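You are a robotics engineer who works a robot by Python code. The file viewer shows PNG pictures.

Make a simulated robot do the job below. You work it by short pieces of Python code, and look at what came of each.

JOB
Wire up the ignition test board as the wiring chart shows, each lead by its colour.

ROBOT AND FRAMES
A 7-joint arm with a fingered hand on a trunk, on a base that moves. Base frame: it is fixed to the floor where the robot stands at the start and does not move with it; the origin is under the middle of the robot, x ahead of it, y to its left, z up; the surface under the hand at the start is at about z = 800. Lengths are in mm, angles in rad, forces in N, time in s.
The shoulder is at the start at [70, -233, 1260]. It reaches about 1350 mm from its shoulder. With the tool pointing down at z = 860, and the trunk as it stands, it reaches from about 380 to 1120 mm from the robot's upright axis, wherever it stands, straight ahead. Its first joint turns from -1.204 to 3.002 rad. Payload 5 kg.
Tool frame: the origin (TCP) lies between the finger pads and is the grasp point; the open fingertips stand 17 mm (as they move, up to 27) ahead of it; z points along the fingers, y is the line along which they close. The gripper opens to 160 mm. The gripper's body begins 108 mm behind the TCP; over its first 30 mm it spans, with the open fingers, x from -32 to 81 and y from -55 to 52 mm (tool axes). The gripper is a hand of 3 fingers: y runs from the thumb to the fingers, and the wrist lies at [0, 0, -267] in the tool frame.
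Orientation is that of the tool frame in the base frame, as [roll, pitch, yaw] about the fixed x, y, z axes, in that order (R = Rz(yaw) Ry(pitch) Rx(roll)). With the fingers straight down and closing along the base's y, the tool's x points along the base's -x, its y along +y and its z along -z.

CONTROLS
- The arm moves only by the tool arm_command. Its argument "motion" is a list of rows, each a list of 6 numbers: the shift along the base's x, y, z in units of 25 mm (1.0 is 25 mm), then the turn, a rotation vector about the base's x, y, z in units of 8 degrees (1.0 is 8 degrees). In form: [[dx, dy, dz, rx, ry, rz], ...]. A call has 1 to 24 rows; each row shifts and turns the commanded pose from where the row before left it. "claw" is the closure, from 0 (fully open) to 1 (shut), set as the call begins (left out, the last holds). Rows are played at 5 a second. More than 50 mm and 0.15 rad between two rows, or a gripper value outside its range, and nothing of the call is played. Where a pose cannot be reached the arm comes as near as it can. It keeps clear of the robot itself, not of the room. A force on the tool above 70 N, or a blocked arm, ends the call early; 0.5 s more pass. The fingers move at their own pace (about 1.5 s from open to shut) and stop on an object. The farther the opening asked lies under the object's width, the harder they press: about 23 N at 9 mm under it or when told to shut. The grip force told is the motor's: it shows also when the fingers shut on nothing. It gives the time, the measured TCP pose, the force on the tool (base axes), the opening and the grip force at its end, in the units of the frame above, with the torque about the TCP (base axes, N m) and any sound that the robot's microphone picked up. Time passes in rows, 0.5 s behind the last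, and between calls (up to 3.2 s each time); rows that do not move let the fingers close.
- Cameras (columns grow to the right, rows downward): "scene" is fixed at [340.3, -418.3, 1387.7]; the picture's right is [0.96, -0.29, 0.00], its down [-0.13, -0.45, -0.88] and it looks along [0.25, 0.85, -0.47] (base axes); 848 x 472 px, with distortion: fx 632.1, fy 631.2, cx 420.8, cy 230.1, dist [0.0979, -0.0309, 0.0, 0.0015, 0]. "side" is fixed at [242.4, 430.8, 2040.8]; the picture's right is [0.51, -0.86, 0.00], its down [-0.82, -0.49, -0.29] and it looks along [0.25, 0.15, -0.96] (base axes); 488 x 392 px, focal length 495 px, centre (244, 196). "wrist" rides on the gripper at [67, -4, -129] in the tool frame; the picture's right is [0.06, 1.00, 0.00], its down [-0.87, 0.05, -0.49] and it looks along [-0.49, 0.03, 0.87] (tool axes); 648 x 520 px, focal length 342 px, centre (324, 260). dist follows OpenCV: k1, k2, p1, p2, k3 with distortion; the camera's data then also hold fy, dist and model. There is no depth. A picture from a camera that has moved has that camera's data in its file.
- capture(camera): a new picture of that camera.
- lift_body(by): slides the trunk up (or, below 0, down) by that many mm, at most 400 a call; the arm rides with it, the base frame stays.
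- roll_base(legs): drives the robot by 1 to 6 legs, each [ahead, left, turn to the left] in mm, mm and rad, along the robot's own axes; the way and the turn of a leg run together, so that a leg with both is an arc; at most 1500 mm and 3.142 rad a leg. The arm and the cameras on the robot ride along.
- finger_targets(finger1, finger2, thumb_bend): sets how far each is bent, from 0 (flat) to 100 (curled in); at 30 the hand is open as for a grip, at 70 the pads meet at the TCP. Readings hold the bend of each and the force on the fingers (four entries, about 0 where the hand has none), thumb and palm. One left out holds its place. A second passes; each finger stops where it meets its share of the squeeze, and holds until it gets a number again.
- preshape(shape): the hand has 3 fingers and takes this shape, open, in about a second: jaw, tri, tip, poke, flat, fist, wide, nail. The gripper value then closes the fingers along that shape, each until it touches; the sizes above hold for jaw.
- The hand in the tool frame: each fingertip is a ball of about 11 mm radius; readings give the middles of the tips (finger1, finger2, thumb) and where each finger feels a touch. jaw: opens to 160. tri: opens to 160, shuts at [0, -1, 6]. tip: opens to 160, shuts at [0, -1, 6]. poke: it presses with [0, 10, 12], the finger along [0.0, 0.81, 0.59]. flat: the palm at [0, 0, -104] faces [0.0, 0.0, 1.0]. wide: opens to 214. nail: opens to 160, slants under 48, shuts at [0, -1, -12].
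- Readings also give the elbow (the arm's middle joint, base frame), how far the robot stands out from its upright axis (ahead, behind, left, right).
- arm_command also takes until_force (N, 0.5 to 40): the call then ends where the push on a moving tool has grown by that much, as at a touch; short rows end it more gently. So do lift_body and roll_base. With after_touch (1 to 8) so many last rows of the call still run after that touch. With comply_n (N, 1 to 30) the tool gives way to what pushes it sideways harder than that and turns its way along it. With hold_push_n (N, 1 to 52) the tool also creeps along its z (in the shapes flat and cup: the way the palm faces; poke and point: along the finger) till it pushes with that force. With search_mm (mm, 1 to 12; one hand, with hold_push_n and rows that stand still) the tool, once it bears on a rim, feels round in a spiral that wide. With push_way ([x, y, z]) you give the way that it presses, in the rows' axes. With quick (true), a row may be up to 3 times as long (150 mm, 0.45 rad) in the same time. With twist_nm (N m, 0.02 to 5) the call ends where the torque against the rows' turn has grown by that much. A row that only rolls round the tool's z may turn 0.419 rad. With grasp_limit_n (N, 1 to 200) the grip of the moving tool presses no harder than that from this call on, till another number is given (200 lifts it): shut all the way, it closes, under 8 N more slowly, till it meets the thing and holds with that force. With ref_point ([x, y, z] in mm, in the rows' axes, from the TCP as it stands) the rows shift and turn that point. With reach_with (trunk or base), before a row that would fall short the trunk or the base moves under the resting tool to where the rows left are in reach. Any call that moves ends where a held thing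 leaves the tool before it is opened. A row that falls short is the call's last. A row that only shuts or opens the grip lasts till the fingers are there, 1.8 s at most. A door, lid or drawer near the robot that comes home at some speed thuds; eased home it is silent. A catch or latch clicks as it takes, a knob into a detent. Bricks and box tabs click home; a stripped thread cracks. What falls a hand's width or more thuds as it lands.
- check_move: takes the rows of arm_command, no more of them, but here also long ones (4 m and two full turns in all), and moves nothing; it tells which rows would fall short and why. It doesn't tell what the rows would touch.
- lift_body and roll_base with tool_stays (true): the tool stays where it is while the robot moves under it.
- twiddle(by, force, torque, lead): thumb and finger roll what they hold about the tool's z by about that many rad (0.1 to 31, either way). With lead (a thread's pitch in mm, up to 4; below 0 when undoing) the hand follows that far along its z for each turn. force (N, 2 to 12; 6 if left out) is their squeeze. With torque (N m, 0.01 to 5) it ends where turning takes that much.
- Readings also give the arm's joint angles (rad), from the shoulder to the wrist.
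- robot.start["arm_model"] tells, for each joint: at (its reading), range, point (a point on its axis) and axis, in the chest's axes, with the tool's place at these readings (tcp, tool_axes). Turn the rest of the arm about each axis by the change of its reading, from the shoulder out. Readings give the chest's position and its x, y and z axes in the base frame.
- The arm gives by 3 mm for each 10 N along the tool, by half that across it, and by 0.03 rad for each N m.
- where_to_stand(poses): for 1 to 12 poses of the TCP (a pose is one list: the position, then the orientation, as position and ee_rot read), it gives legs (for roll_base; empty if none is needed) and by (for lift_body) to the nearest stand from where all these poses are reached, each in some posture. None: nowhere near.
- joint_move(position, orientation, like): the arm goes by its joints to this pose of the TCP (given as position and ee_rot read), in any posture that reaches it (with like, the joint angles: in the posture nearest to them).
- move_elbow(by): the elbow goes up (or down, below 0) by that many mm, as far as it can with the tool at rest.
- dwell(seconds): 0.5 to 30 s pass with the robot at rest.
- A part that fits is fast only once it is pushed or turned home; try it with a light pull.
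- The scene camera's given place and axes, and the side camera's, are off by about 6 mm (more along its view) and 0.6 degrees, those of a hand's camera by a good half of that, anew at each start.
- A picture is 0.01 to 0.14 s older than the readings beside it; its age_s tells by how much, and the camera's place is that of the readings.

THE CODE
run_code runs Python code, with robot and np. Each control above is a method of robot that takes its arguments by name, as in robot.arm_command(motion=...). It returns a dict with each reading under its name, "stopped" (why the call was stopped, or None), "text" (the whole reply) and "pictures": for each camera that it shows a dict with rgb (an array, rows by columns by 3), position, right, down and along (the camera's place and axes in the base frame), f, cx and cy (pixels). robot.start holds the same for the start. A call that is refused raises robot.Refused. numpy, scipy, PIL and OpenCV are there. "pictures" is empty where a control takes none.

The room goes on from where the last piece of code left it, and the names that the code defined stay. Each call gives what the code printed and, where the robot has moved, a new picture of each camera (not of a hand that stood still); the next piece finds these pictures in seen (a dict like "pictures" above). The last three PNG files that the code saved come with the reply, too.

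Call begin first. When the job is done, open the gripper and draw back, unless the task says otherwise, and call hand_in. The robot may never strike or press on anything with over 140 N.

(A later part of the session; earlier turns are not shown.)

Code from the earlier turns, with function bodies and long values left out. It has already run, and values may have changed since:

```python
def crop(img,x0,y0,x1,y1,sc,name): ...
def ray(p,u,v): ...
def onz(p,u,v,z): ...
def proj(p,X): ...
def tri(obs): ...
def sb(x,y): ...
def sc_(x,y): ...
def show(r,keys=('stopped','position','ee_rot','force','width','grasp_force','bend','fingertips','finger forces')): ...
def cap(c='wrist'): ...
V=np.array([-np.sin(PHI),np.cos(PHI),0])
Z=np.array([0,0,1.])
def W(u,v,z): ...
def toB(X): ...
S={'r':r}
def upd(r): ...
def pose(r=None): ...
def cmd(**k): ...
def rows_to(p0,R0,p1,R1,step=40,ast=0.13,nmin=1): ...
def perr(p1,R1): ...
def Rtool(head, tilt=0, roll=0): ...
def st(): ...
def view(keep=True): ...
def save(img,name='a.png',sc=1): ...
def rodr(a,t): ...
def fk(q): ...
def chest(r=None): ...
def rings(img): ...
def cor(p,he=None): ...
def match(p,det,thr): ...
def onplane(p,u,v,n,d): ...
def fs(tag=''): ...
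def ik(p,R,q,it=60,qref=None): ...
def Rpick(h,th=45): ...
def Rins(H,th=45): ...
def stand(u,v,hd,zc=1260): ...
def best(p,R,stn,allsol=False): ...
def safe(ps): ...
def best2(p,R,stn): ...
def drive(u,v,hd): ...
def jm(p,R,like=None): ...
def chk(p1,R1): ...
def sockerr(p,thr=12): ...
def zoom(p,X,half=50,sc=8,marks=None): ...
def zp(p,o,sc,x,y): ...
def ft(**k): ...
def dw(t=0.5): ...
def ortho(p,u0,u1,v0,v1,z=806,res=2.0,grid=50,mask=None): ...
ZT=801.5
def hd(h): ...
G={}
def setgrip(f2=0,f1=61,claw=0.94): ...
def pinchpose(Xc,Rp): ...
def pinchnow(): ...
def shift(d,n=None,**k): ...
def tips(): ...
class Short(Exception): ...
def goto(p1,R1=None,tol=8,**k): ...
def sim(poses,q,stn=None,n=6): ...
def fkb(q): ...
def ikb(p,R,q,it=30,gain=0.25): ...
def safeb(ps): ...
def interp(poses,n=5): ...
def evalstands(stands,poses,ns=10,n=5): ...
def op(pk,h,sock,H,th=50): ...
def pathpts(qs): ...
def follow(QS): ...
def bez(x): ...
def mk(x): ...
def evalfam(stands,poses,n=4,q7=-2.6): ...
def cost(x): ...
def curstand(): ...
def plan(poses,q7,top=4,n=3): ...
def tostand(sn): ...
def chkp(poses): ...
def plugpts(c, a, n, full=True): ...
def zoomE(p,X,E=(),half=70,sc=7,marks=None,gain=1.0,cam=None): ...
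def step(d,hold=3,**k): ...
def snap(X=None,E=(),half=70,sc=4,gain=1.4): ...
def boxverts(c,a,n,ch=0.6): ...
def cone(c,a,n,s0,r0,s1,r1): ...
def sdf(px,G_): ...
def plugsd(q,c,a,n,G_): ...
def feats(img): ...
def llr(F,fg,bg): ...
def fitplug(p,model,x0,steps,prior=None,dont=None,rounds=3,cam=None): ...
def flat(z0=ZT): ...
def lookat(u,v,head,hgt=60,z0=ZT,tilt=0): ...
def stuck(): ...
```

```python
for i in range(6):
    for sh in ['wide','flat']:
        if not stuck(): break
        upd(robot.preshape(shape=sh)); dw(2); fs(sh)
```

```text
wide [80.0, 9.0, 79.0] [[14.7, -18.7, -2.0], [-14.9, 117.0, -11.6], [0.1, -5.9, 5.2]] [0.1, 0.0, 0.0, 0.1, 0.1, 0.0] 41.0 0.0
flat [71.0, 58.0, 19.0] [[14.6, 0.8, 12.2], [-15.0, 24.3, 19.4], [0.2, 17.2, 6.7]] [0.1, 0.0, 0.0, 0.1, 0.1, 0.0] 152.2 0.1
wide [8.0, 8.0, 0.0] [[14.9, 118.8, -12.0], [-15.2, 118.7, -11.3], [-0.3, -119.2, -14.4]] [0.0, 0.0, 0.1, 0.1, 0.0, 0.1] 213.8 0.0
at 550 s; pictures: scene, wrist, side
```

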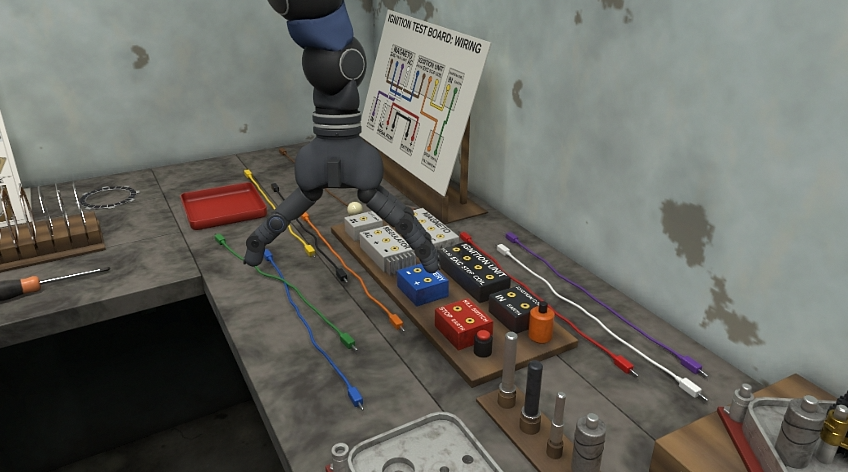

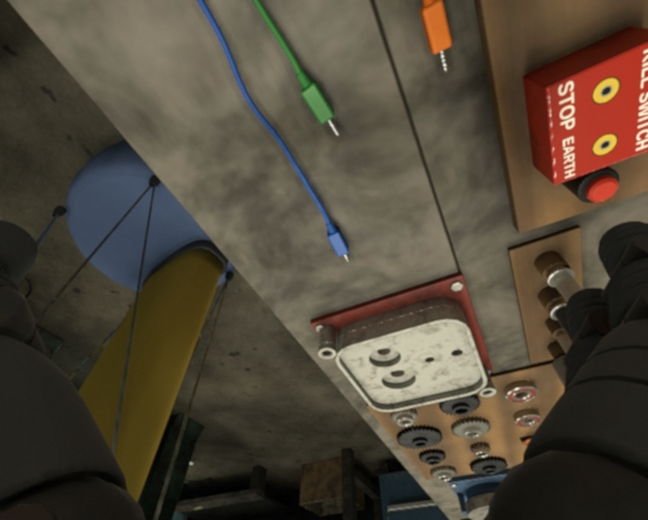

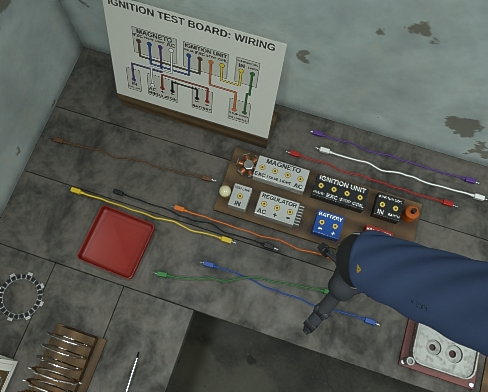

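```python
upd(robot.preshape(shape='tip')); cmd(motion=[[0]*6]*9,claw=1.0); fs('tip shut')
ft(finger1=58,finger2=0); dw(2); fs()
ft(finger1=64); dw(); fs()
ft(finger1=58); dw(); fs()
for b_ in (70,72,74):
    ft(thumb_bend=b_); dw(); fs(b_)
    ft(finger1=64); dw(); fs()
    ft(finger1=58); dw(); fs()
```

```text
tip shut [73.0, 73.0, 72.0] [[15.2, 3.0, 5.3], [-14.7, 2.9, 5.3], [-0.7, -5.7, 2.4]] [0.0, 0.1, 0.0, 0.0, 0.0, 0.1] 0.0 22.9
 [57.0, 0.0, 77.0] [[16.2, 36.4, 6.9], [-14.9, 125.5, -15.9], [0.2, 10.4, -5.7]] [0.0, 0.1, 0.0, 0.0, 0.0, 0.1] 17.7 0.0
 [64.0, 0.0, 81.0] [[14.9, 23.2, 6.9], [-14.9, 125.5, -15.9], [0.2, 10.4, -5.7]] [0.0, 0.0, 0.0, 0.0, 0.0, 0.0] 8.4 0.0
 [57.0, 0.0, 77.0] [[15.3, 35.4, 6.0], [-14.9, 125.5, -15.9], [0.2, 10.4, -5.7]] [0.1, 0.0, 0.1, 0.0, 0.1, 0.0] 17.8 0.1
70 [57.0, 0.0, 70.0] [[15.3, 35.4, 6.0], [-14.9, 125.5, -15.9], [0.7, -11.7, 5.1]] [0.1, 0.1, 0.0, 0.0, 0.0, 0.1] 35.4 0.1
 [64.0, 0.0, 70.0] [[14.6, 21.9, 6.6], [-14.9, 125.5, -15.9], [0.7, -11.7, 5.1]] [0.0, 0.1, 0.0, 0.0, 0.0, 0.1] 22.5 0.1
 [57.0, 0.0, 70.0] [[15.2, 35.5, 6.9], [-14.9, 125.5, -15.9], [0.7, -11.7, 5.1]] [0.0, 0.0, 0.0, 0.1, 0.1, 0.0] 35.5 0.1
72 [57.0, 0.0, 72.0] [[15.2, 35.5, 6.9], [-14.9, 125.5, -15.9], [0.5, -8.0, 3.2]] [0.1, 0.1, 0.0, 0.1, 0.0, 0.0] 31.9 0.0
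 [64.0, 0.0, 72.0] [[15.2, 22.5, 6.8], [-14.9, 125.5, -15.9], [0.5, -8.0, 3.2]] [0.0, 0.0, 0.1, 0.1, 0.1, 0.1] 19.2 0.0
 [57.0, 0.0, 72.0] [[15.0, 37.4, 6.7], [-14.9, 125.5, -15.9], [0.5, -8.0, 3.2]] [0.0, 0.1, 0.0, 0.0, 0.1, 0.1] 32.4 0.0
74 [57.0, 0.0, 74.0] [[15.0, 37.4, 6.7], [-14.9, 125.5, -15.9], [-0.2, -4.1, 0.9]] [0.0, 0.0, 0.1, 0.1, 0.1, 0.1] 28.9 0.0
 [64.0, 0.0, 74.0] [[15.3, 23.1, 7.4], [-14.9, 125.5, -15.9], [-0.2, -4.1, 0.9]] [0.0, 0.1, 0.0, 0.0, 0.0, 0.0] 15.8 0.1
 [57.0, 0.0, 74.0] [[14.7, 36.6, 7.3], [-14.9, 125.5, -15.9], [-0.2, -4.1, 0.9]] [0.1, 0.0, 0.1, 0.0, 0.1, 0.0] 28.0 0.0
at 577 s; pictures: scene, wrist, side
```

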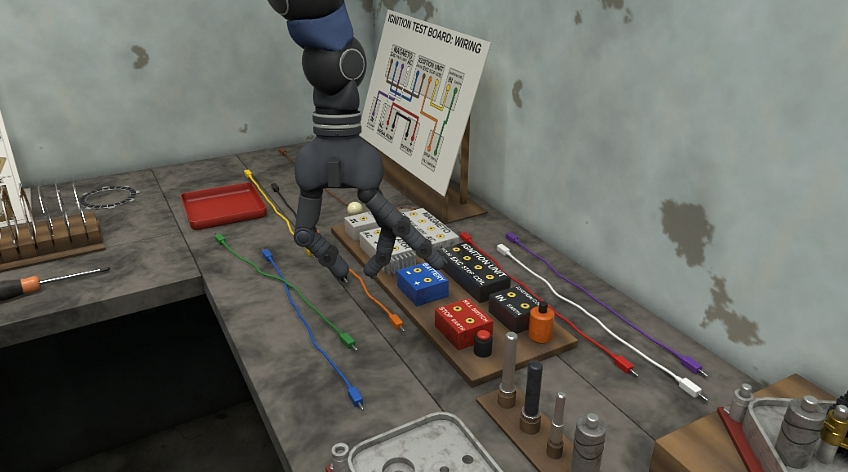

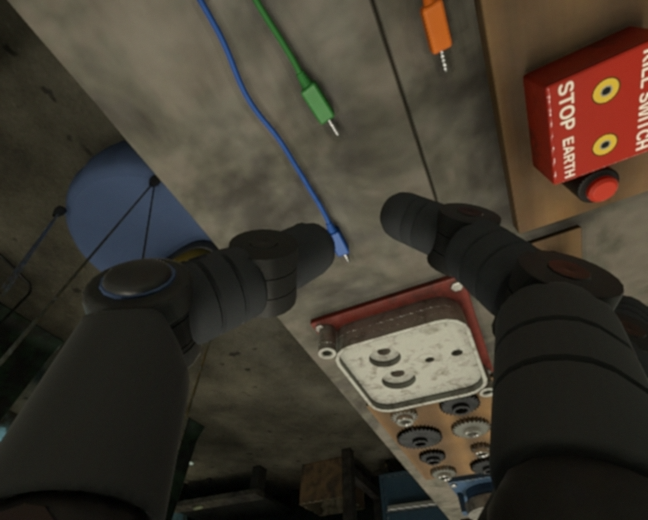

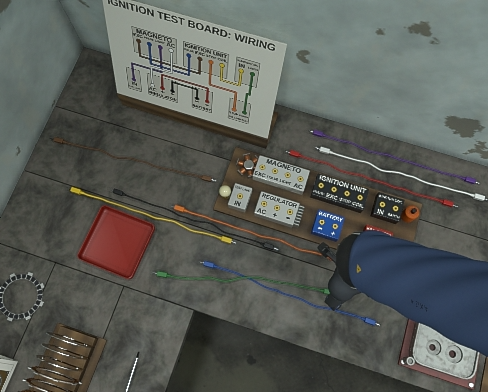

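```python
def setframe(T_=(0,-13,5.0),Fz=6.5,d=32.5):
    T_=np.array(T_,float);F_=np.array([15,T_[1]+np.sqrt(d**2-15**2),Fz]); n=(F_-T_)/np.linalg.norm(F_-T_)
    z=np.array([0,0,1.])-n*n[2]; z/=np.linalg.norm(z)
    G['Rp']=np.stack([np.cross(n,z),n,z],1);G['c']=(F_+T_)/2;G['T']=T_
setframe(); ft(finger1=62,thumb_bend=69); dw(); fs()
def locate(u,v,h,head=None,hgt=70,tilt=-10,z0=ZT,move=True):
    if move: goto(*lookat(u,v,h+180-27 if head is None else head,hgt,z0,tilt))
    p=view(False); x,qi,qo=fitplug(p,flat(z0),[u,v,h],[1,1,5],rounds=4); print('plug',x,round(qi,2),round(qo,2))
    return x,zoomE(p,flat(z0)(x)[0],plugpts(*flat(z0)(x)),50,6,gain=1.3)[0]
def hover(x,th,back=1.0,gap=2.5,z0=ZT):
    c=W(x[0],x[1],z0+12)-hd(x[2])*back;Rp=Rtool(x[2]+180,-th);G['Rpw']=Rp;G['th']=th;G['x']=x;G['gap']=gap
    goto(*pinchpose(c+Z*50-Rp[:,1]*gap,Rp)); goto(*pinchpose(c+Z*7-Rp[:,1]*gap,Rp),fix=1,step=15)
def touch(F=1.5,mx=14):
    for i in range(mx):
        r=step([0,0,-1.0],hold=2)
        if max(r['finger forces'])>F or r['mean force'][2]>F+1: break
    print('touch',i,r['mean force'],r['finger forces'],tips()[[0,2]].round(1).tolist(),r.get('touch'))
x,im=locate(505.8,210.8,276); hover(x,56); touch()
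ims=[snap()]
r=step(G['Rpw'][:,1]*3.0); print(r['mean force'],r['finger forces']); ims.append(snap())
ft(finger1=67.5); dw(); fs(); ims.append(snap())
ft(finger1=70.5,thumb_bend=72); r=dw(); fs(); print(r['mean force'],r.get('touch')); ims.append(snap())
for dz in (3,6):
    r=step([0,0,dz]); fs(); print(r['mean force'],r.get('touch'),r['stopped']); ims.append(snap())
save(np.vstack([np.hstack(ims[:3]),np.hstack(ims[3:])]))
```

```text
[62.0, 0.0, 69.0] [[15.3, 27.8, 5.3], [-14.9, 125.5, -15.9], [0.1, -13.2, 4.6]] [0.0, 0.0, 0.0, 0.0, 0.1, 0.0] 28.1 0.0
plug [506.  209.3 276.6] 1.0 0.01
touch 5 [0.45, 0.03, 1.31] [0.1, 0.0, 0.0, 0.0, 2.1, 0.0] [[529.8, 214.1, 819.1], [486.5, 211.0, 813.8]] [None, None, [7.1, -15.9, 19.0]]
[-0.39, -0.01, 2.54] [0.0, 0.0, 0.0, 0.0, 0.0, 0.0]
 [67.0, 0.0, 68.0] [[15.4, 16.9, 5.7], [-14.9, 125.5, -15.9], [-0.1, -14.1, 3.9]] [0.0, 0.1, 0.0, 0.0, 2.1, 0.0] 19.9 0.9
 [66.0, 0.0, 70.0] [[14.6, 16.9, 9.2], [-14.9, 125.5, -15.9], [0.2, -2.3, 3.5]] [5.9, 0.0, 0.1, 0.0, 6.0, 0.0] 11.1 6.1
[0.27, 0.96, 4.96] [[17.1, 8.9, 11.5], None, [6.6, -1.1, 10.4]]
 [70.0, 0.0, 69.0] [[14.9, 7.9, 7.0], [-14.9, 125.5, -15.9], [-0.4, -10.9, 3.5]] [5.6, 0.1, 0.0, 0.0, 4.6, 0.1] 9.7 5.3
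[0.08, 0.48, 4.19] [[15.8, 0.2, 9.5], None, [7.8, -9.3, 7.7]] None
 [73.0, 0.0, 73.0] [[14.3, 3.4, 5.9], [-14.9, 125.5, -15.9], [0.0, -12.0, 3.1]] [2.8, 0.0, 0.1, 0.0, 3.1, 0.1] 6.6 2.4
[-0.14, 0.45, 0.0] [[10.8, -3.1, 12.2], None, [7.6, -12.1, 14.7]] None
at 594 s; pictures: scene, wrist, side, a.png
```

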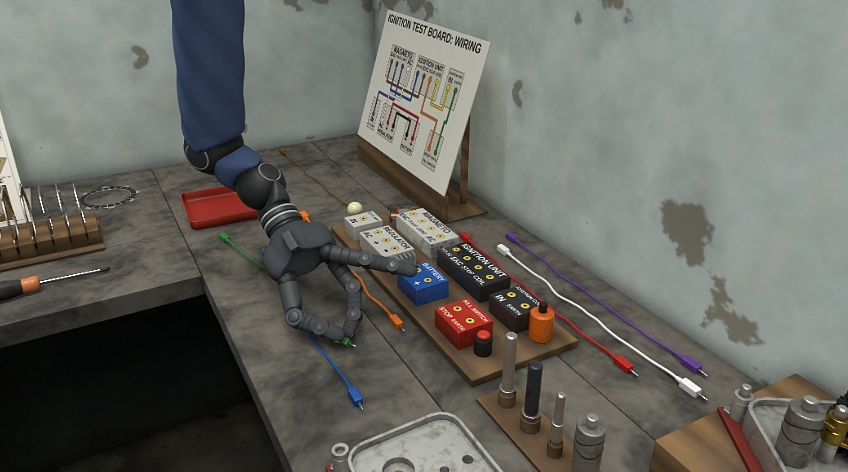

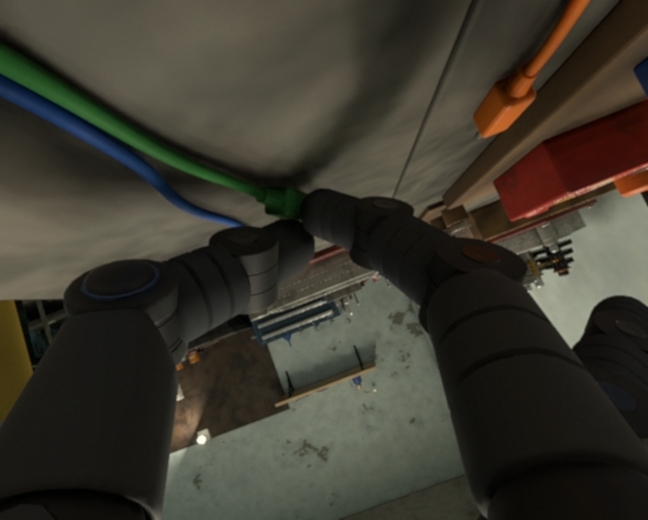

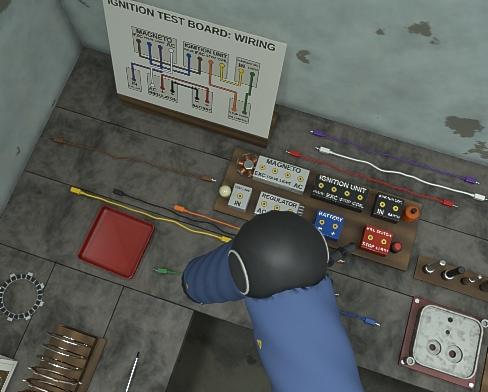

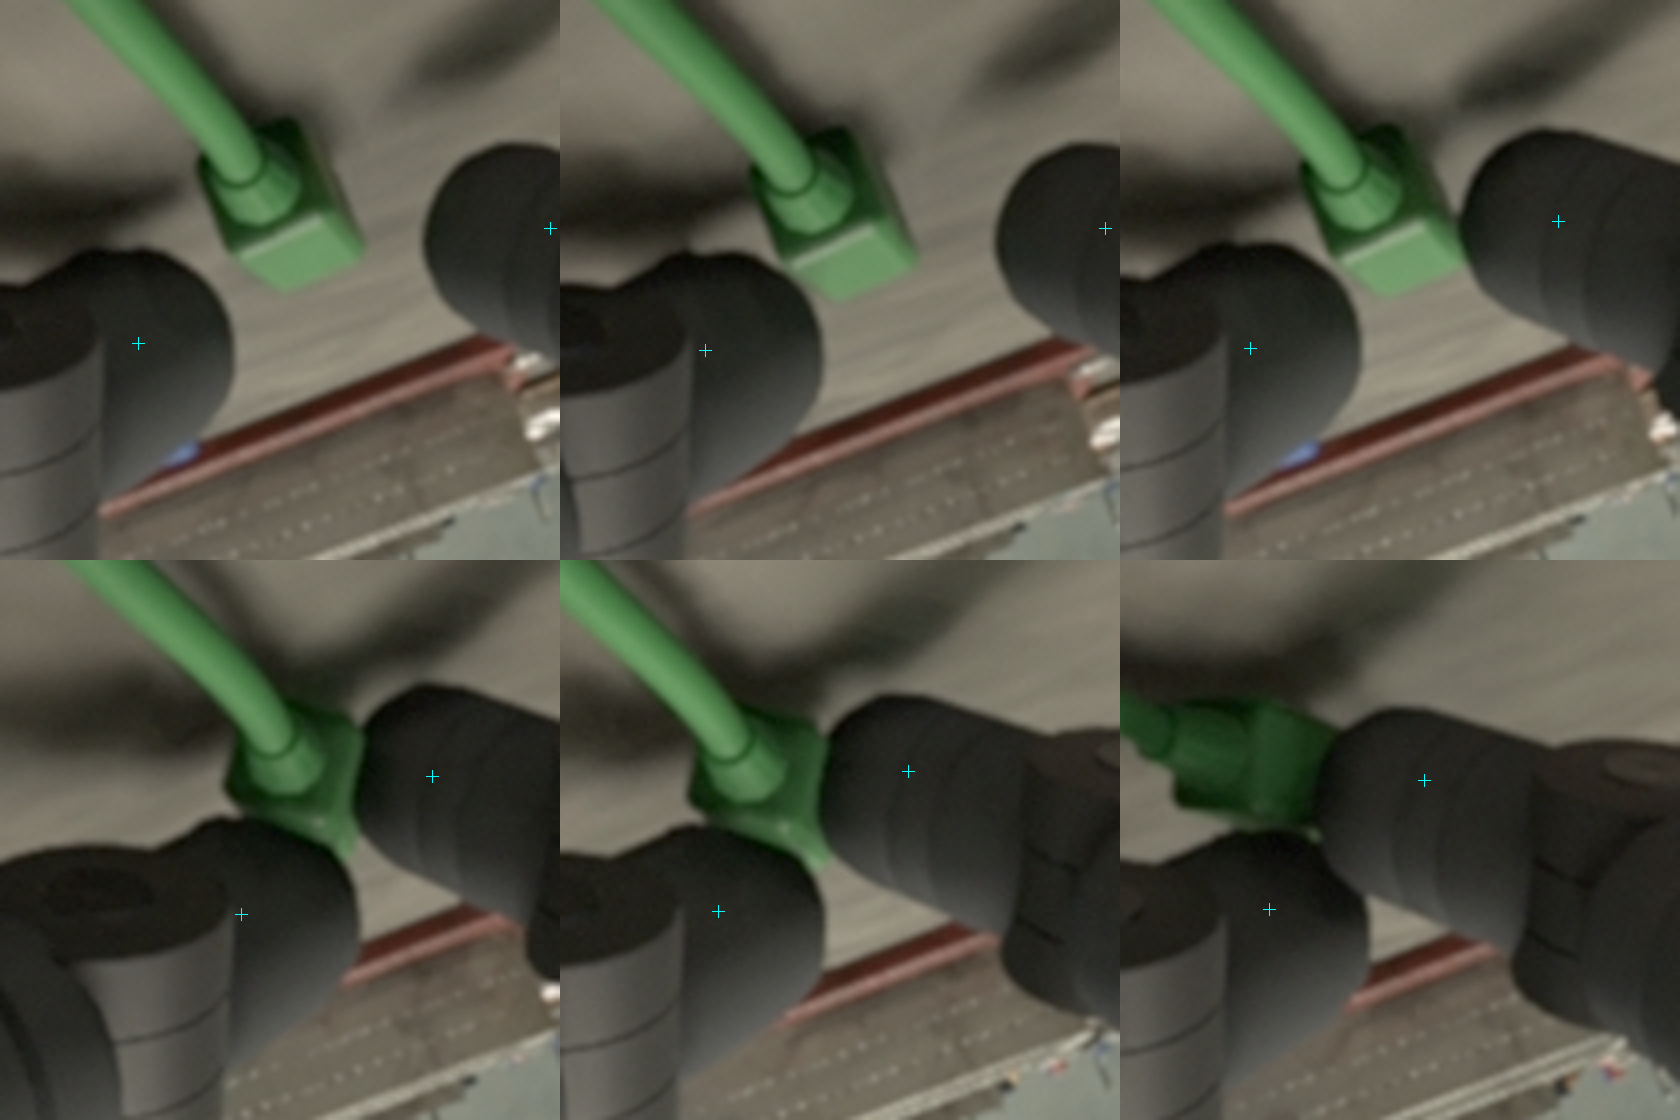

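```python
step([0,0,-4]); ft(finger1=60,thumb_bend=62); dw()
goto(pose()[0]+Z*70)
x,im=locate(508,208,290,head=60); 
upd(robot.preshape(shape='nail')); cmd(motion=[[0]*6]*8,claw=0.85); fs('nail')
save(np.hstack([im,zoomE(view(False),pose()[0],(),150,2,gain=1.5)[0]]))
```

```text
plug [500.4 208.6 281.8] 1.0 0.04
nail [70.0, 69.0, 54.0] [[15.5, 23.4, -11.5], [-14.7, 23.2, -12.5], [0.4, -23.8, -13.1]] [0.0, 0.0, 0.0, 0.1, 0.0, 0.0] 24.8 0.0
at 605 s; pictures: scene, wrist, side, a.png
```

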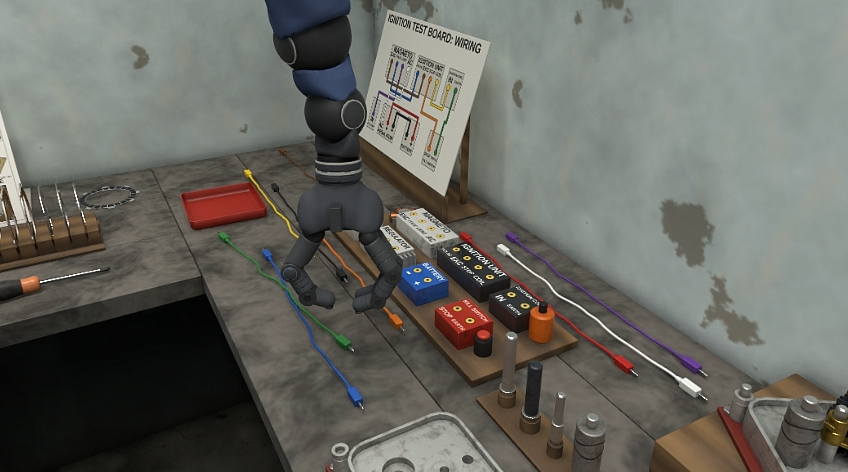

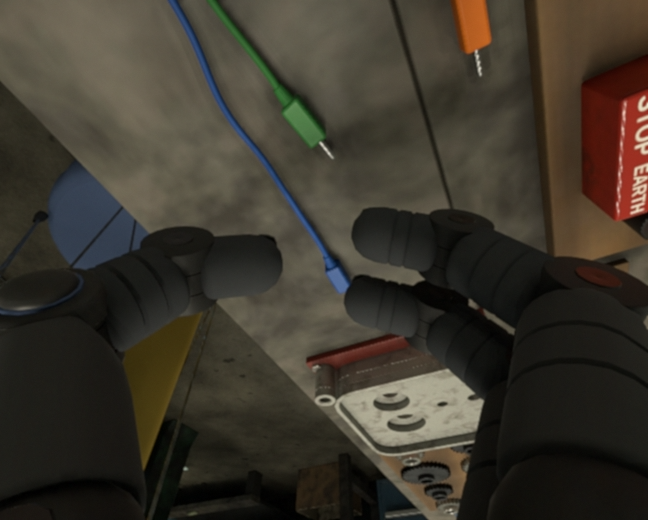

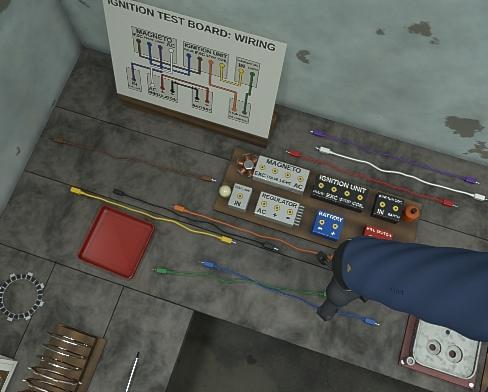

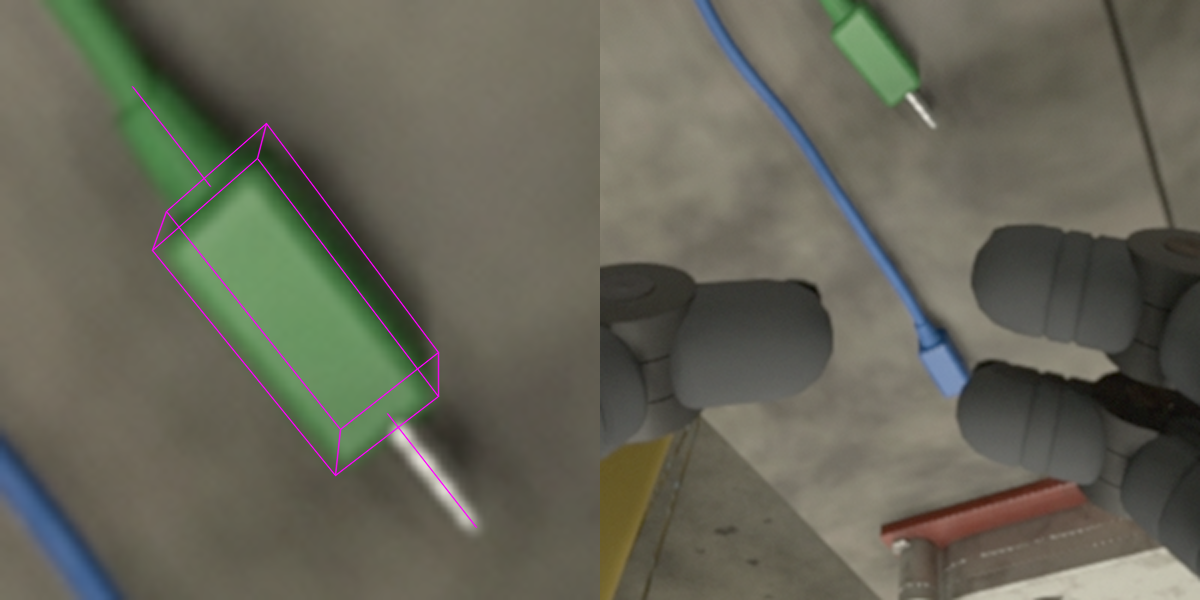

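```python
Rn=Rtool(x[2],0); cpl=W(x[0],x[1],ZT)
goto(cpl+Z*60,Rtool(340,0)); goto(cpl+Z*40,Rn); goto(cpl+Z*6,Rn,fix=1,step=15); st()
def snapT(off=(0,0,-8),half=80,sc=4,gain=1.5):
    tp,tR=pose(); return snap(tp+tR@np.array(off,float),half=half,sc=sc,gain=gain)
ims=[snapT()]
touch(1.0)
r=cmd(motion=[[0]*6]*5,hold_push_n=3); print(r['mean force'],r['finger forces'],toB(r['position']),r.get('touch')); ims.append(snapT())
r=cmd(motion=[[0]*6]*12,hold_push_n=3,claw=1.0,grasp_limit_n=5); fs(); print(r['mean force'],toB(r['position']),r.get('touch')); ims.append(snapT())
for dz in (8,8,16):
    r=step([0,0,dz]); fs(); print(r['mean force'],r.get('touch'),r['stopped']); ims.append(snapT())
save(np.vstack([np.hstack(ims[:3]),np.hstack(ims[3:])]))
```

```text
tcpB [500.7 209.  810. ] zB [0.0, -0.0, -1.0] xB [0.2, -0.98, 0.0] F [0.0, 0.5, 1.0] w 24.8 g 0.1 q [0.417, 2.178, -1.539, 2.152, -0.447, 0.023, -0.019] elb [ 472.1   19.3 1555.8] None
touch 11 [-1.32, -0.01, 2.84] [0.0, 1.0, 0.0, 0.1, 0.1, 0.1] [[480.2, 188.8, 810.7], [523.2, 213.4, 812.2]] [None, [-16.1, 17.9, -1.0], None]
[-0.53, -0.18, 2.93] [0.1, 0.7, 0.1, 0.1, 0.1, 0.1] [499.8 208.4 799.1] [None, [-15.8, 17.9, -0.4], None]
 [73.0, 73.0, 59.0] [[15.3, 13.7, -12.4], [-15.3, 12.3, -12.2], [0.5, -16.8, -12.7]] [2.2, 2.4, 0.0, 0.0, 4.9, 0.1] 7.7 4.7
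[-0.95, -0.95, 2.89] [499.7 208.6 799.2] [[10.5, 5.5, -13.0], [-15.0, 4.8, -12.1], [-0.8, -6.9, -13.4]]
 [73.0, 73.0, 59.0] [[15.3, 13.7, -12.4], [-15.3, 12.3, -12.2], [0.5, -16.8, -12.7]] [2.0, 2.5, 0.1, 0.1, 5.0, 0.0] 7.2 4.6
[-0.12, 0.27, -0.49] [[11.2, 5.9, -12.2], [-14.8, 4.2, -11.7], [-0.8, -7.1, -13.1]] None
 [73.0, 73.0, 59.0] [[15.3, 13.7, -12.4], [-15.3, 12.3, -12.2], [0.5, -16.8, -12.7]] [2.1, 2.4, 0.0, 0.0, 5.0, 0.0] 7.2 4.8
[-0.19, 0.02, 0.03] [[11.5, 7.1, -12.3], [-15.1, 3.6, -12.0], [-1.3, -6.6, -14.5]] None
 [73.0, 73.0, 59.0] [[15.3, 13.7, -12.4], [-15.3, 12.3, -12.2], [0.5, -16.8, -12.7]] [2.2, 2.5, 0.1, 0.0, 4.8, 0.0] 7.2 4.5
[-0.13, -0.04, -0.26] [[11.3, 6.2, -12.4], [-15.2, 3.6, -12.1], [-1.6, -7.3, -14.0]] None
at 628 s; pictures: scene, wrist, side, a.png
```

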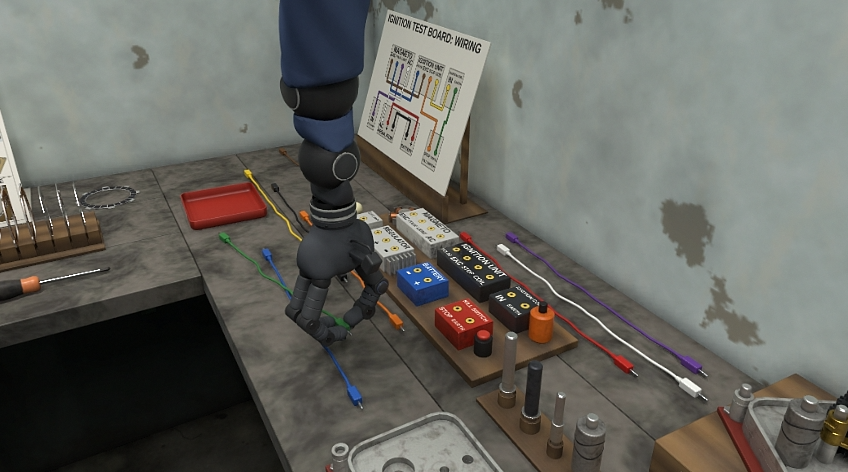

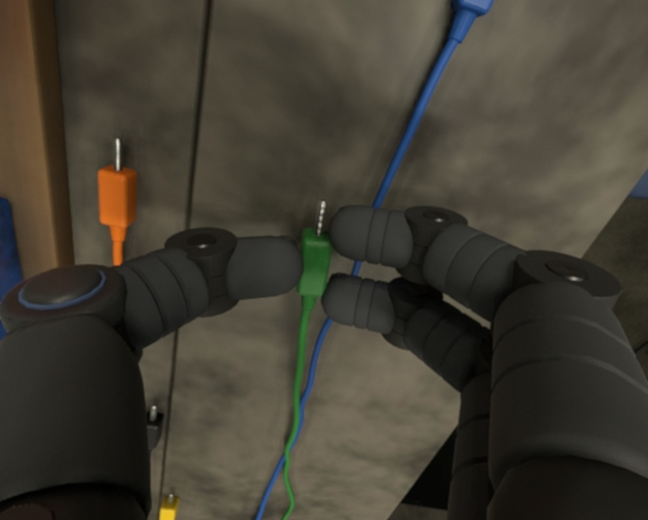

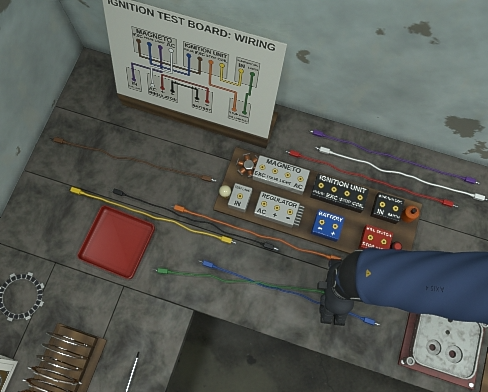

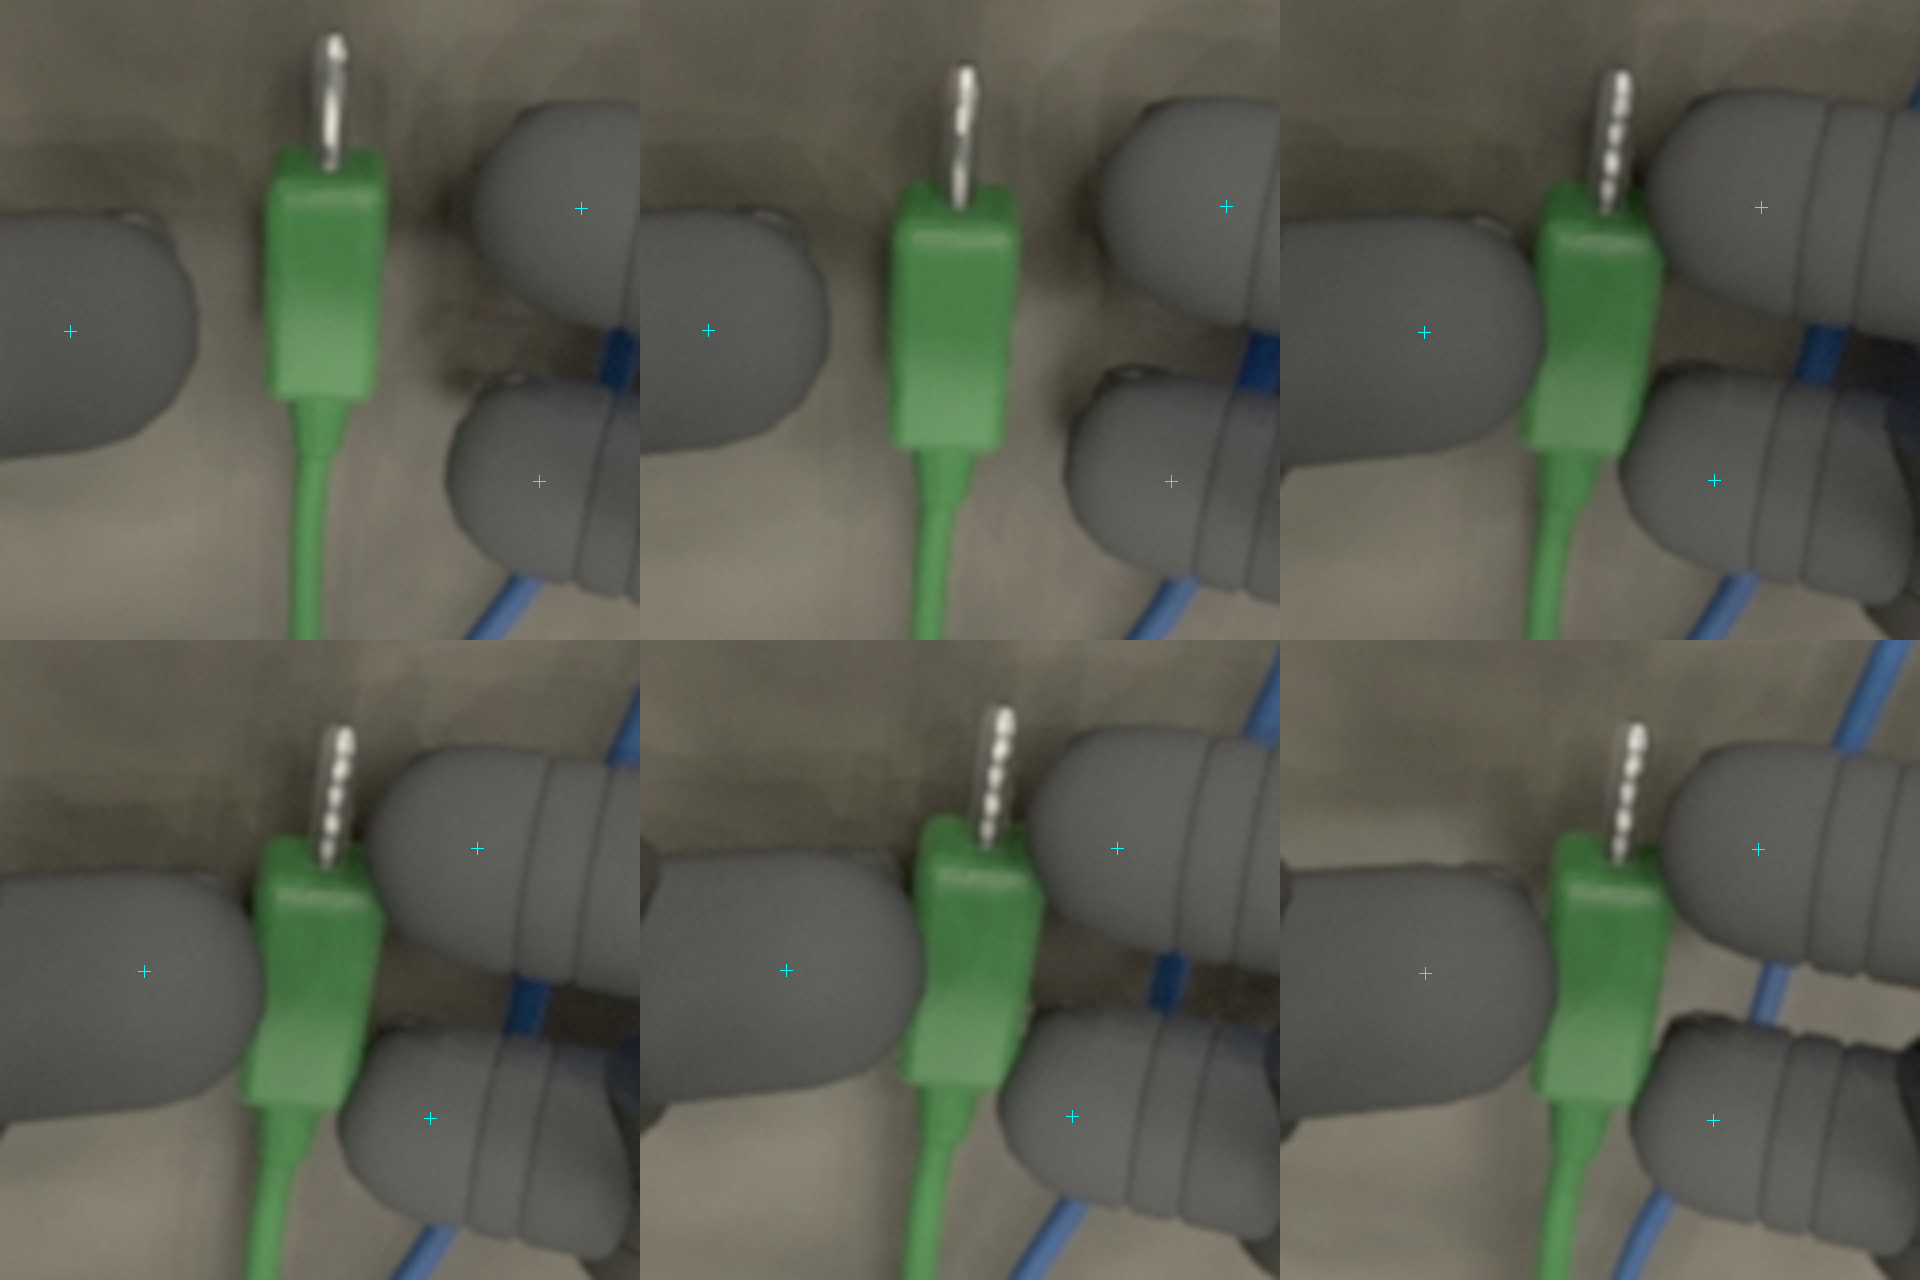

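```python
ZT=800.0
goto(pose()[0]+Z*70+V*40,step=15); fs(); dw(1)
pc=cap('scene'); a=zoomE(pc,pose()[0]+V*60-Z*40,(),110,4,gain=1.2)[0]
pd=cap('side'); b=zoomE(pd,pose()[0]+V*150-Z*40,(),110,4,gain=1.3)[0]
save(np.hstack([a,b]))
```

```text
pose error (np.float64(4.074440937710519), np.float64(0.20458155345862652))
 [73.0, 73.0, 59.0] [[15.3, 13.7, -12.4], [-15.3, 12.3, -12.2], [0.5, -16.8, -12.7]] [2.2, 2.5, 0.0, 0.1, 4.8, 0.1] 7.2 4.8
at 630 s; pictures: scene, wrist, side, a.png
```

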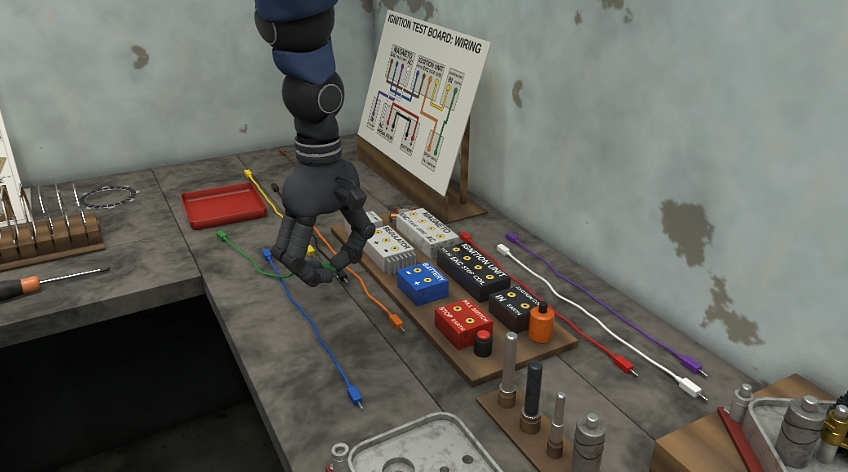

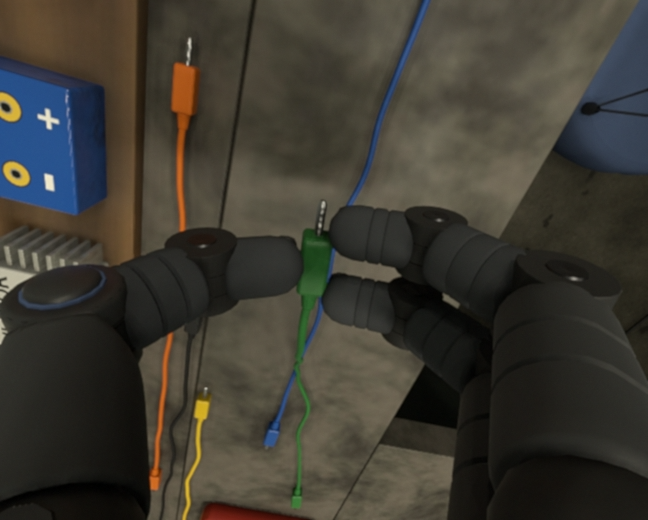

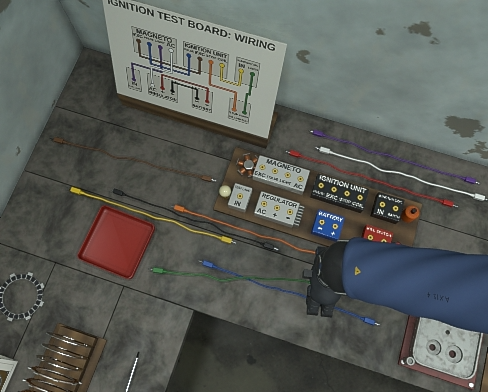

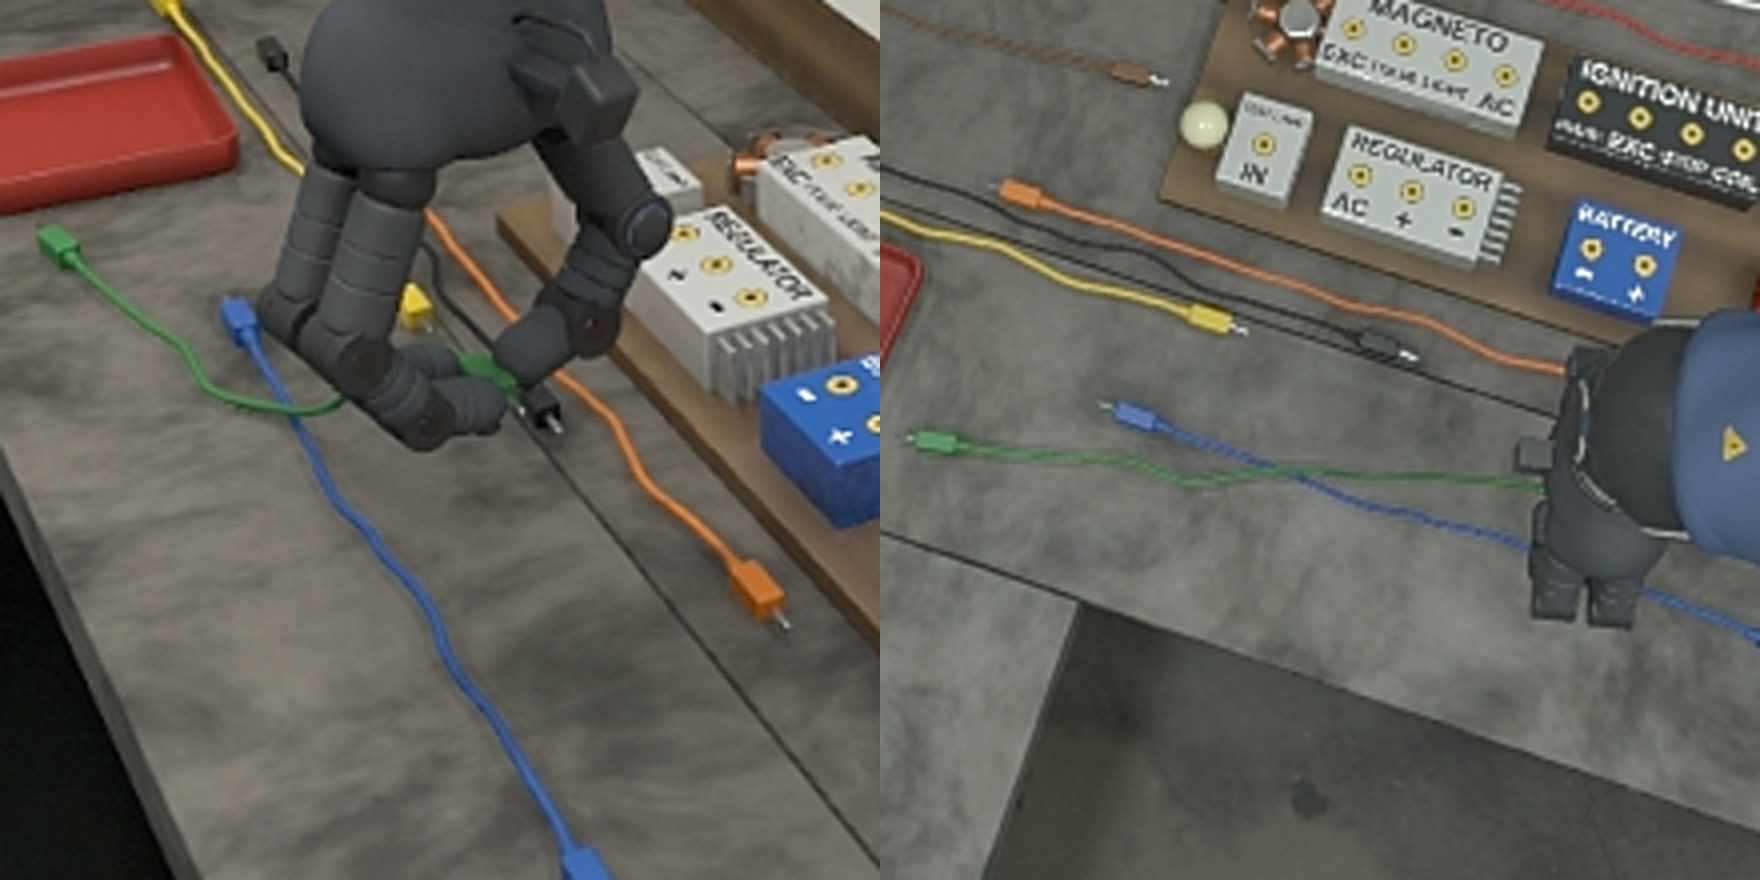

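```python
goto(W(535,250,ZT+30),Rtool(250,0),step=20); goto(W(535,250,ZT+5),step=15)
for i in range(8):
    r=step([0,0,-1.0],hold=2)
    if r['mean force'][2]>1.0: break
print(i,toB(r['position']),r['mean force'])
cmd(motion=[[0]*6]*5,claw=0.85); fs()
goto(pose()[0]+Z*60)
goto(W(540,250,ZT+80),Rtool(330,0)); goto(W(540,250,ZT+80),Rtool(40,0))
x,im=locate(535,250,250,head=60); st(); save(im)
```

```text
6 [535.2 251.2 798.8] [0.1, 0.37, 1.06]
 [70.0, 70.0, 55.0] [[14.4, 22.2, -11.9], [-14.5, 22.8, -12.1], [0.1, -23.0, -12.9]] [0.4, 0.0, 0.0, 0.0, 0.2, 0.1] 24.6 0.0
pose error (np.float64(5.139195839956731), np.float64(0.5478214291499655))
plug [537.1 238.5 272.3] 1.0 0.0
tcpB [519.9 225.8 884.9] zB [-0.08, -0.15, -0.98] xB [0.5, 0.85, -0.18] F [-1.3, 0.5, 1.3] w 24.7 g 0.0 q [-0.028, 2.304, -1.281, 2.079, -0.318, 0.358, -2.325] elb [ 407.9  147.6 1638.3] None
at 646 s; pictures: scene, wrist, side, a.png
```

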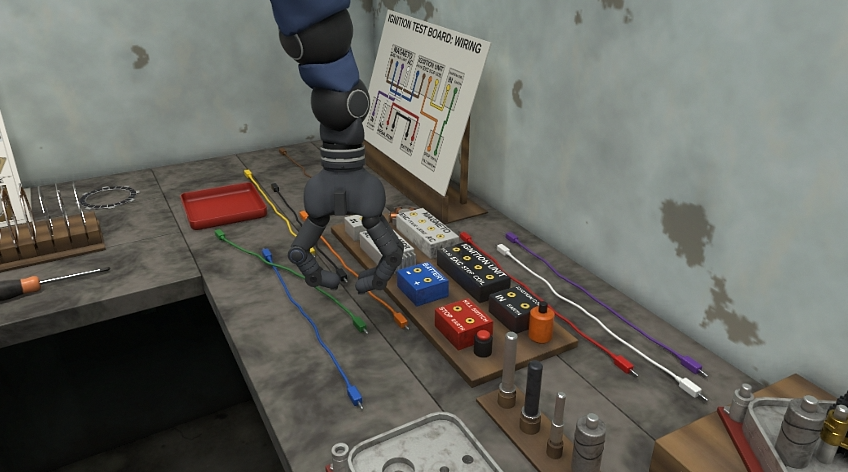

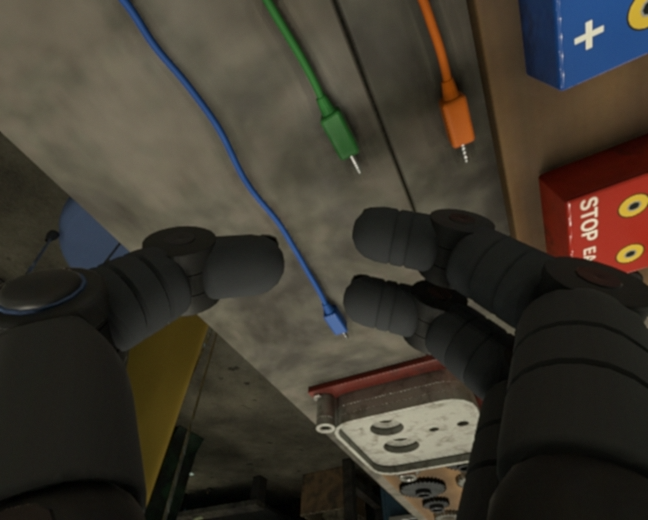

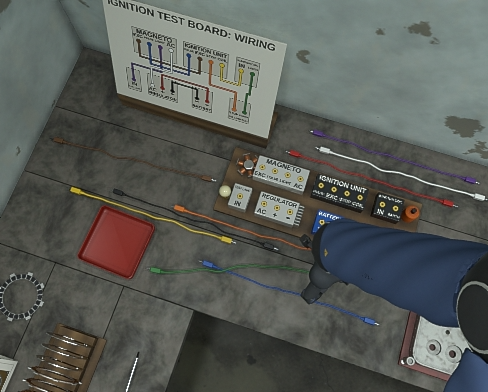

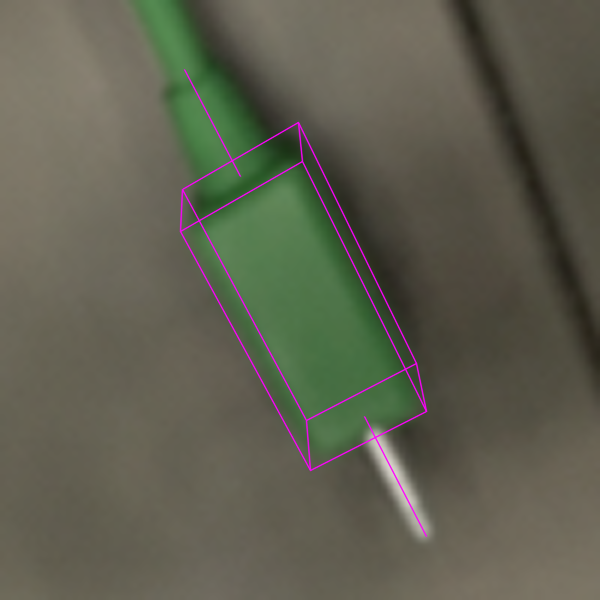

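```python
def down_to_touch(F=1.0,mx=14,s_=1.0):
    for i in range(mx):
        r=step([0,0,-s_],hold=2)
        if r['mean force'][2]>F+0.4: break
    print('touch',i,toB(r['position']),r['mean force'],r['finger forces'],r.get('touch'))
    return r
def tipgrab(x,head=None,z0=None,lim=3,claw=0.88,back=0):
    z0=ZT if z0 is None else z0
    head=x[2]+180 if head is None else head
    c=W(x[0],x[1],z0)-hd(x[2])*back;R=Rtool(head,0)
    goto(c+Z*70,R)
    if S['r']['shape']!='tip': upd(robot.preshape(shape='tip'))
    cmd(motion=[[0]*6]*8,claw=claw)
    goto(c+Z*38,R,step=20);goto(c+Z*25,R,fix=2,step=10); ims=[snapT((0,0,10))]
    down_to_touch()
    r=cmd(motion=[[0]*6]*12,hold_push_n=1.5,claw=1.0,grasp_limit_n=lim); fs(); print(toB(r['position']),r.get('touch')); ims.append(snapT((0,0,10)))
    r=step([0,0,5]); fs(); print(r.get('touch'),r['stopped']); ims.append(snapT((0,0,10)))
    return ims
ims=tipgrab(x); st(); save(np.hstack(ims))
```

```text
touch 6 [538.4 237.6 819.2] [-0.58, -0.11, 2.94] [0.0, 0.1, 0.0, 0.0, 2.5, 0.1] [None, None, [-1.6, -23.3, 18.8]]
 [68.0, 68.0, 68.0] [[15.0, 14.0, 6.7], [-15.6, 14.2, 6.9], [0.4, -16.5, 4.7]] [2.1, 2.2, 0.1, 0.0, 5.3, 0.0] 6.3 3.0
[538.4 237.9 819.3] [[14.2, 4.5, 7.4], [-12.4, 6.1, 6.9], [-0.4, -9.5, 9.9]]
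 [68.0, 68.0, 68.0] [[15.0, 14.0, 6.7], [-15.6, 14.2, 6.9], [0.4, -16.5, 4.7]] [1.9, 2.0, 0.0, 0.1, 3.8, 0.0] 6.2 3.4
[[14.5, 4.2, 7.7], [-12.2, 5.5, 7.8], [0.2, -6.0, 7.1]] None
tcpB [536.8 237.2 823.4] zB [0.01, 0.0, -1.0] xB [-0.04, 1.0, -0.0] F [-0.4, -0.3, -1.0] w 6.2 g 3.4 q [-0.045, 2.218, -1.363, 2.079, -0.124, 0.129, -2.897] elb [ 436.7  151.5 1600.8] None
at 665 s; pictures: scene, wrist, side, a.png
```

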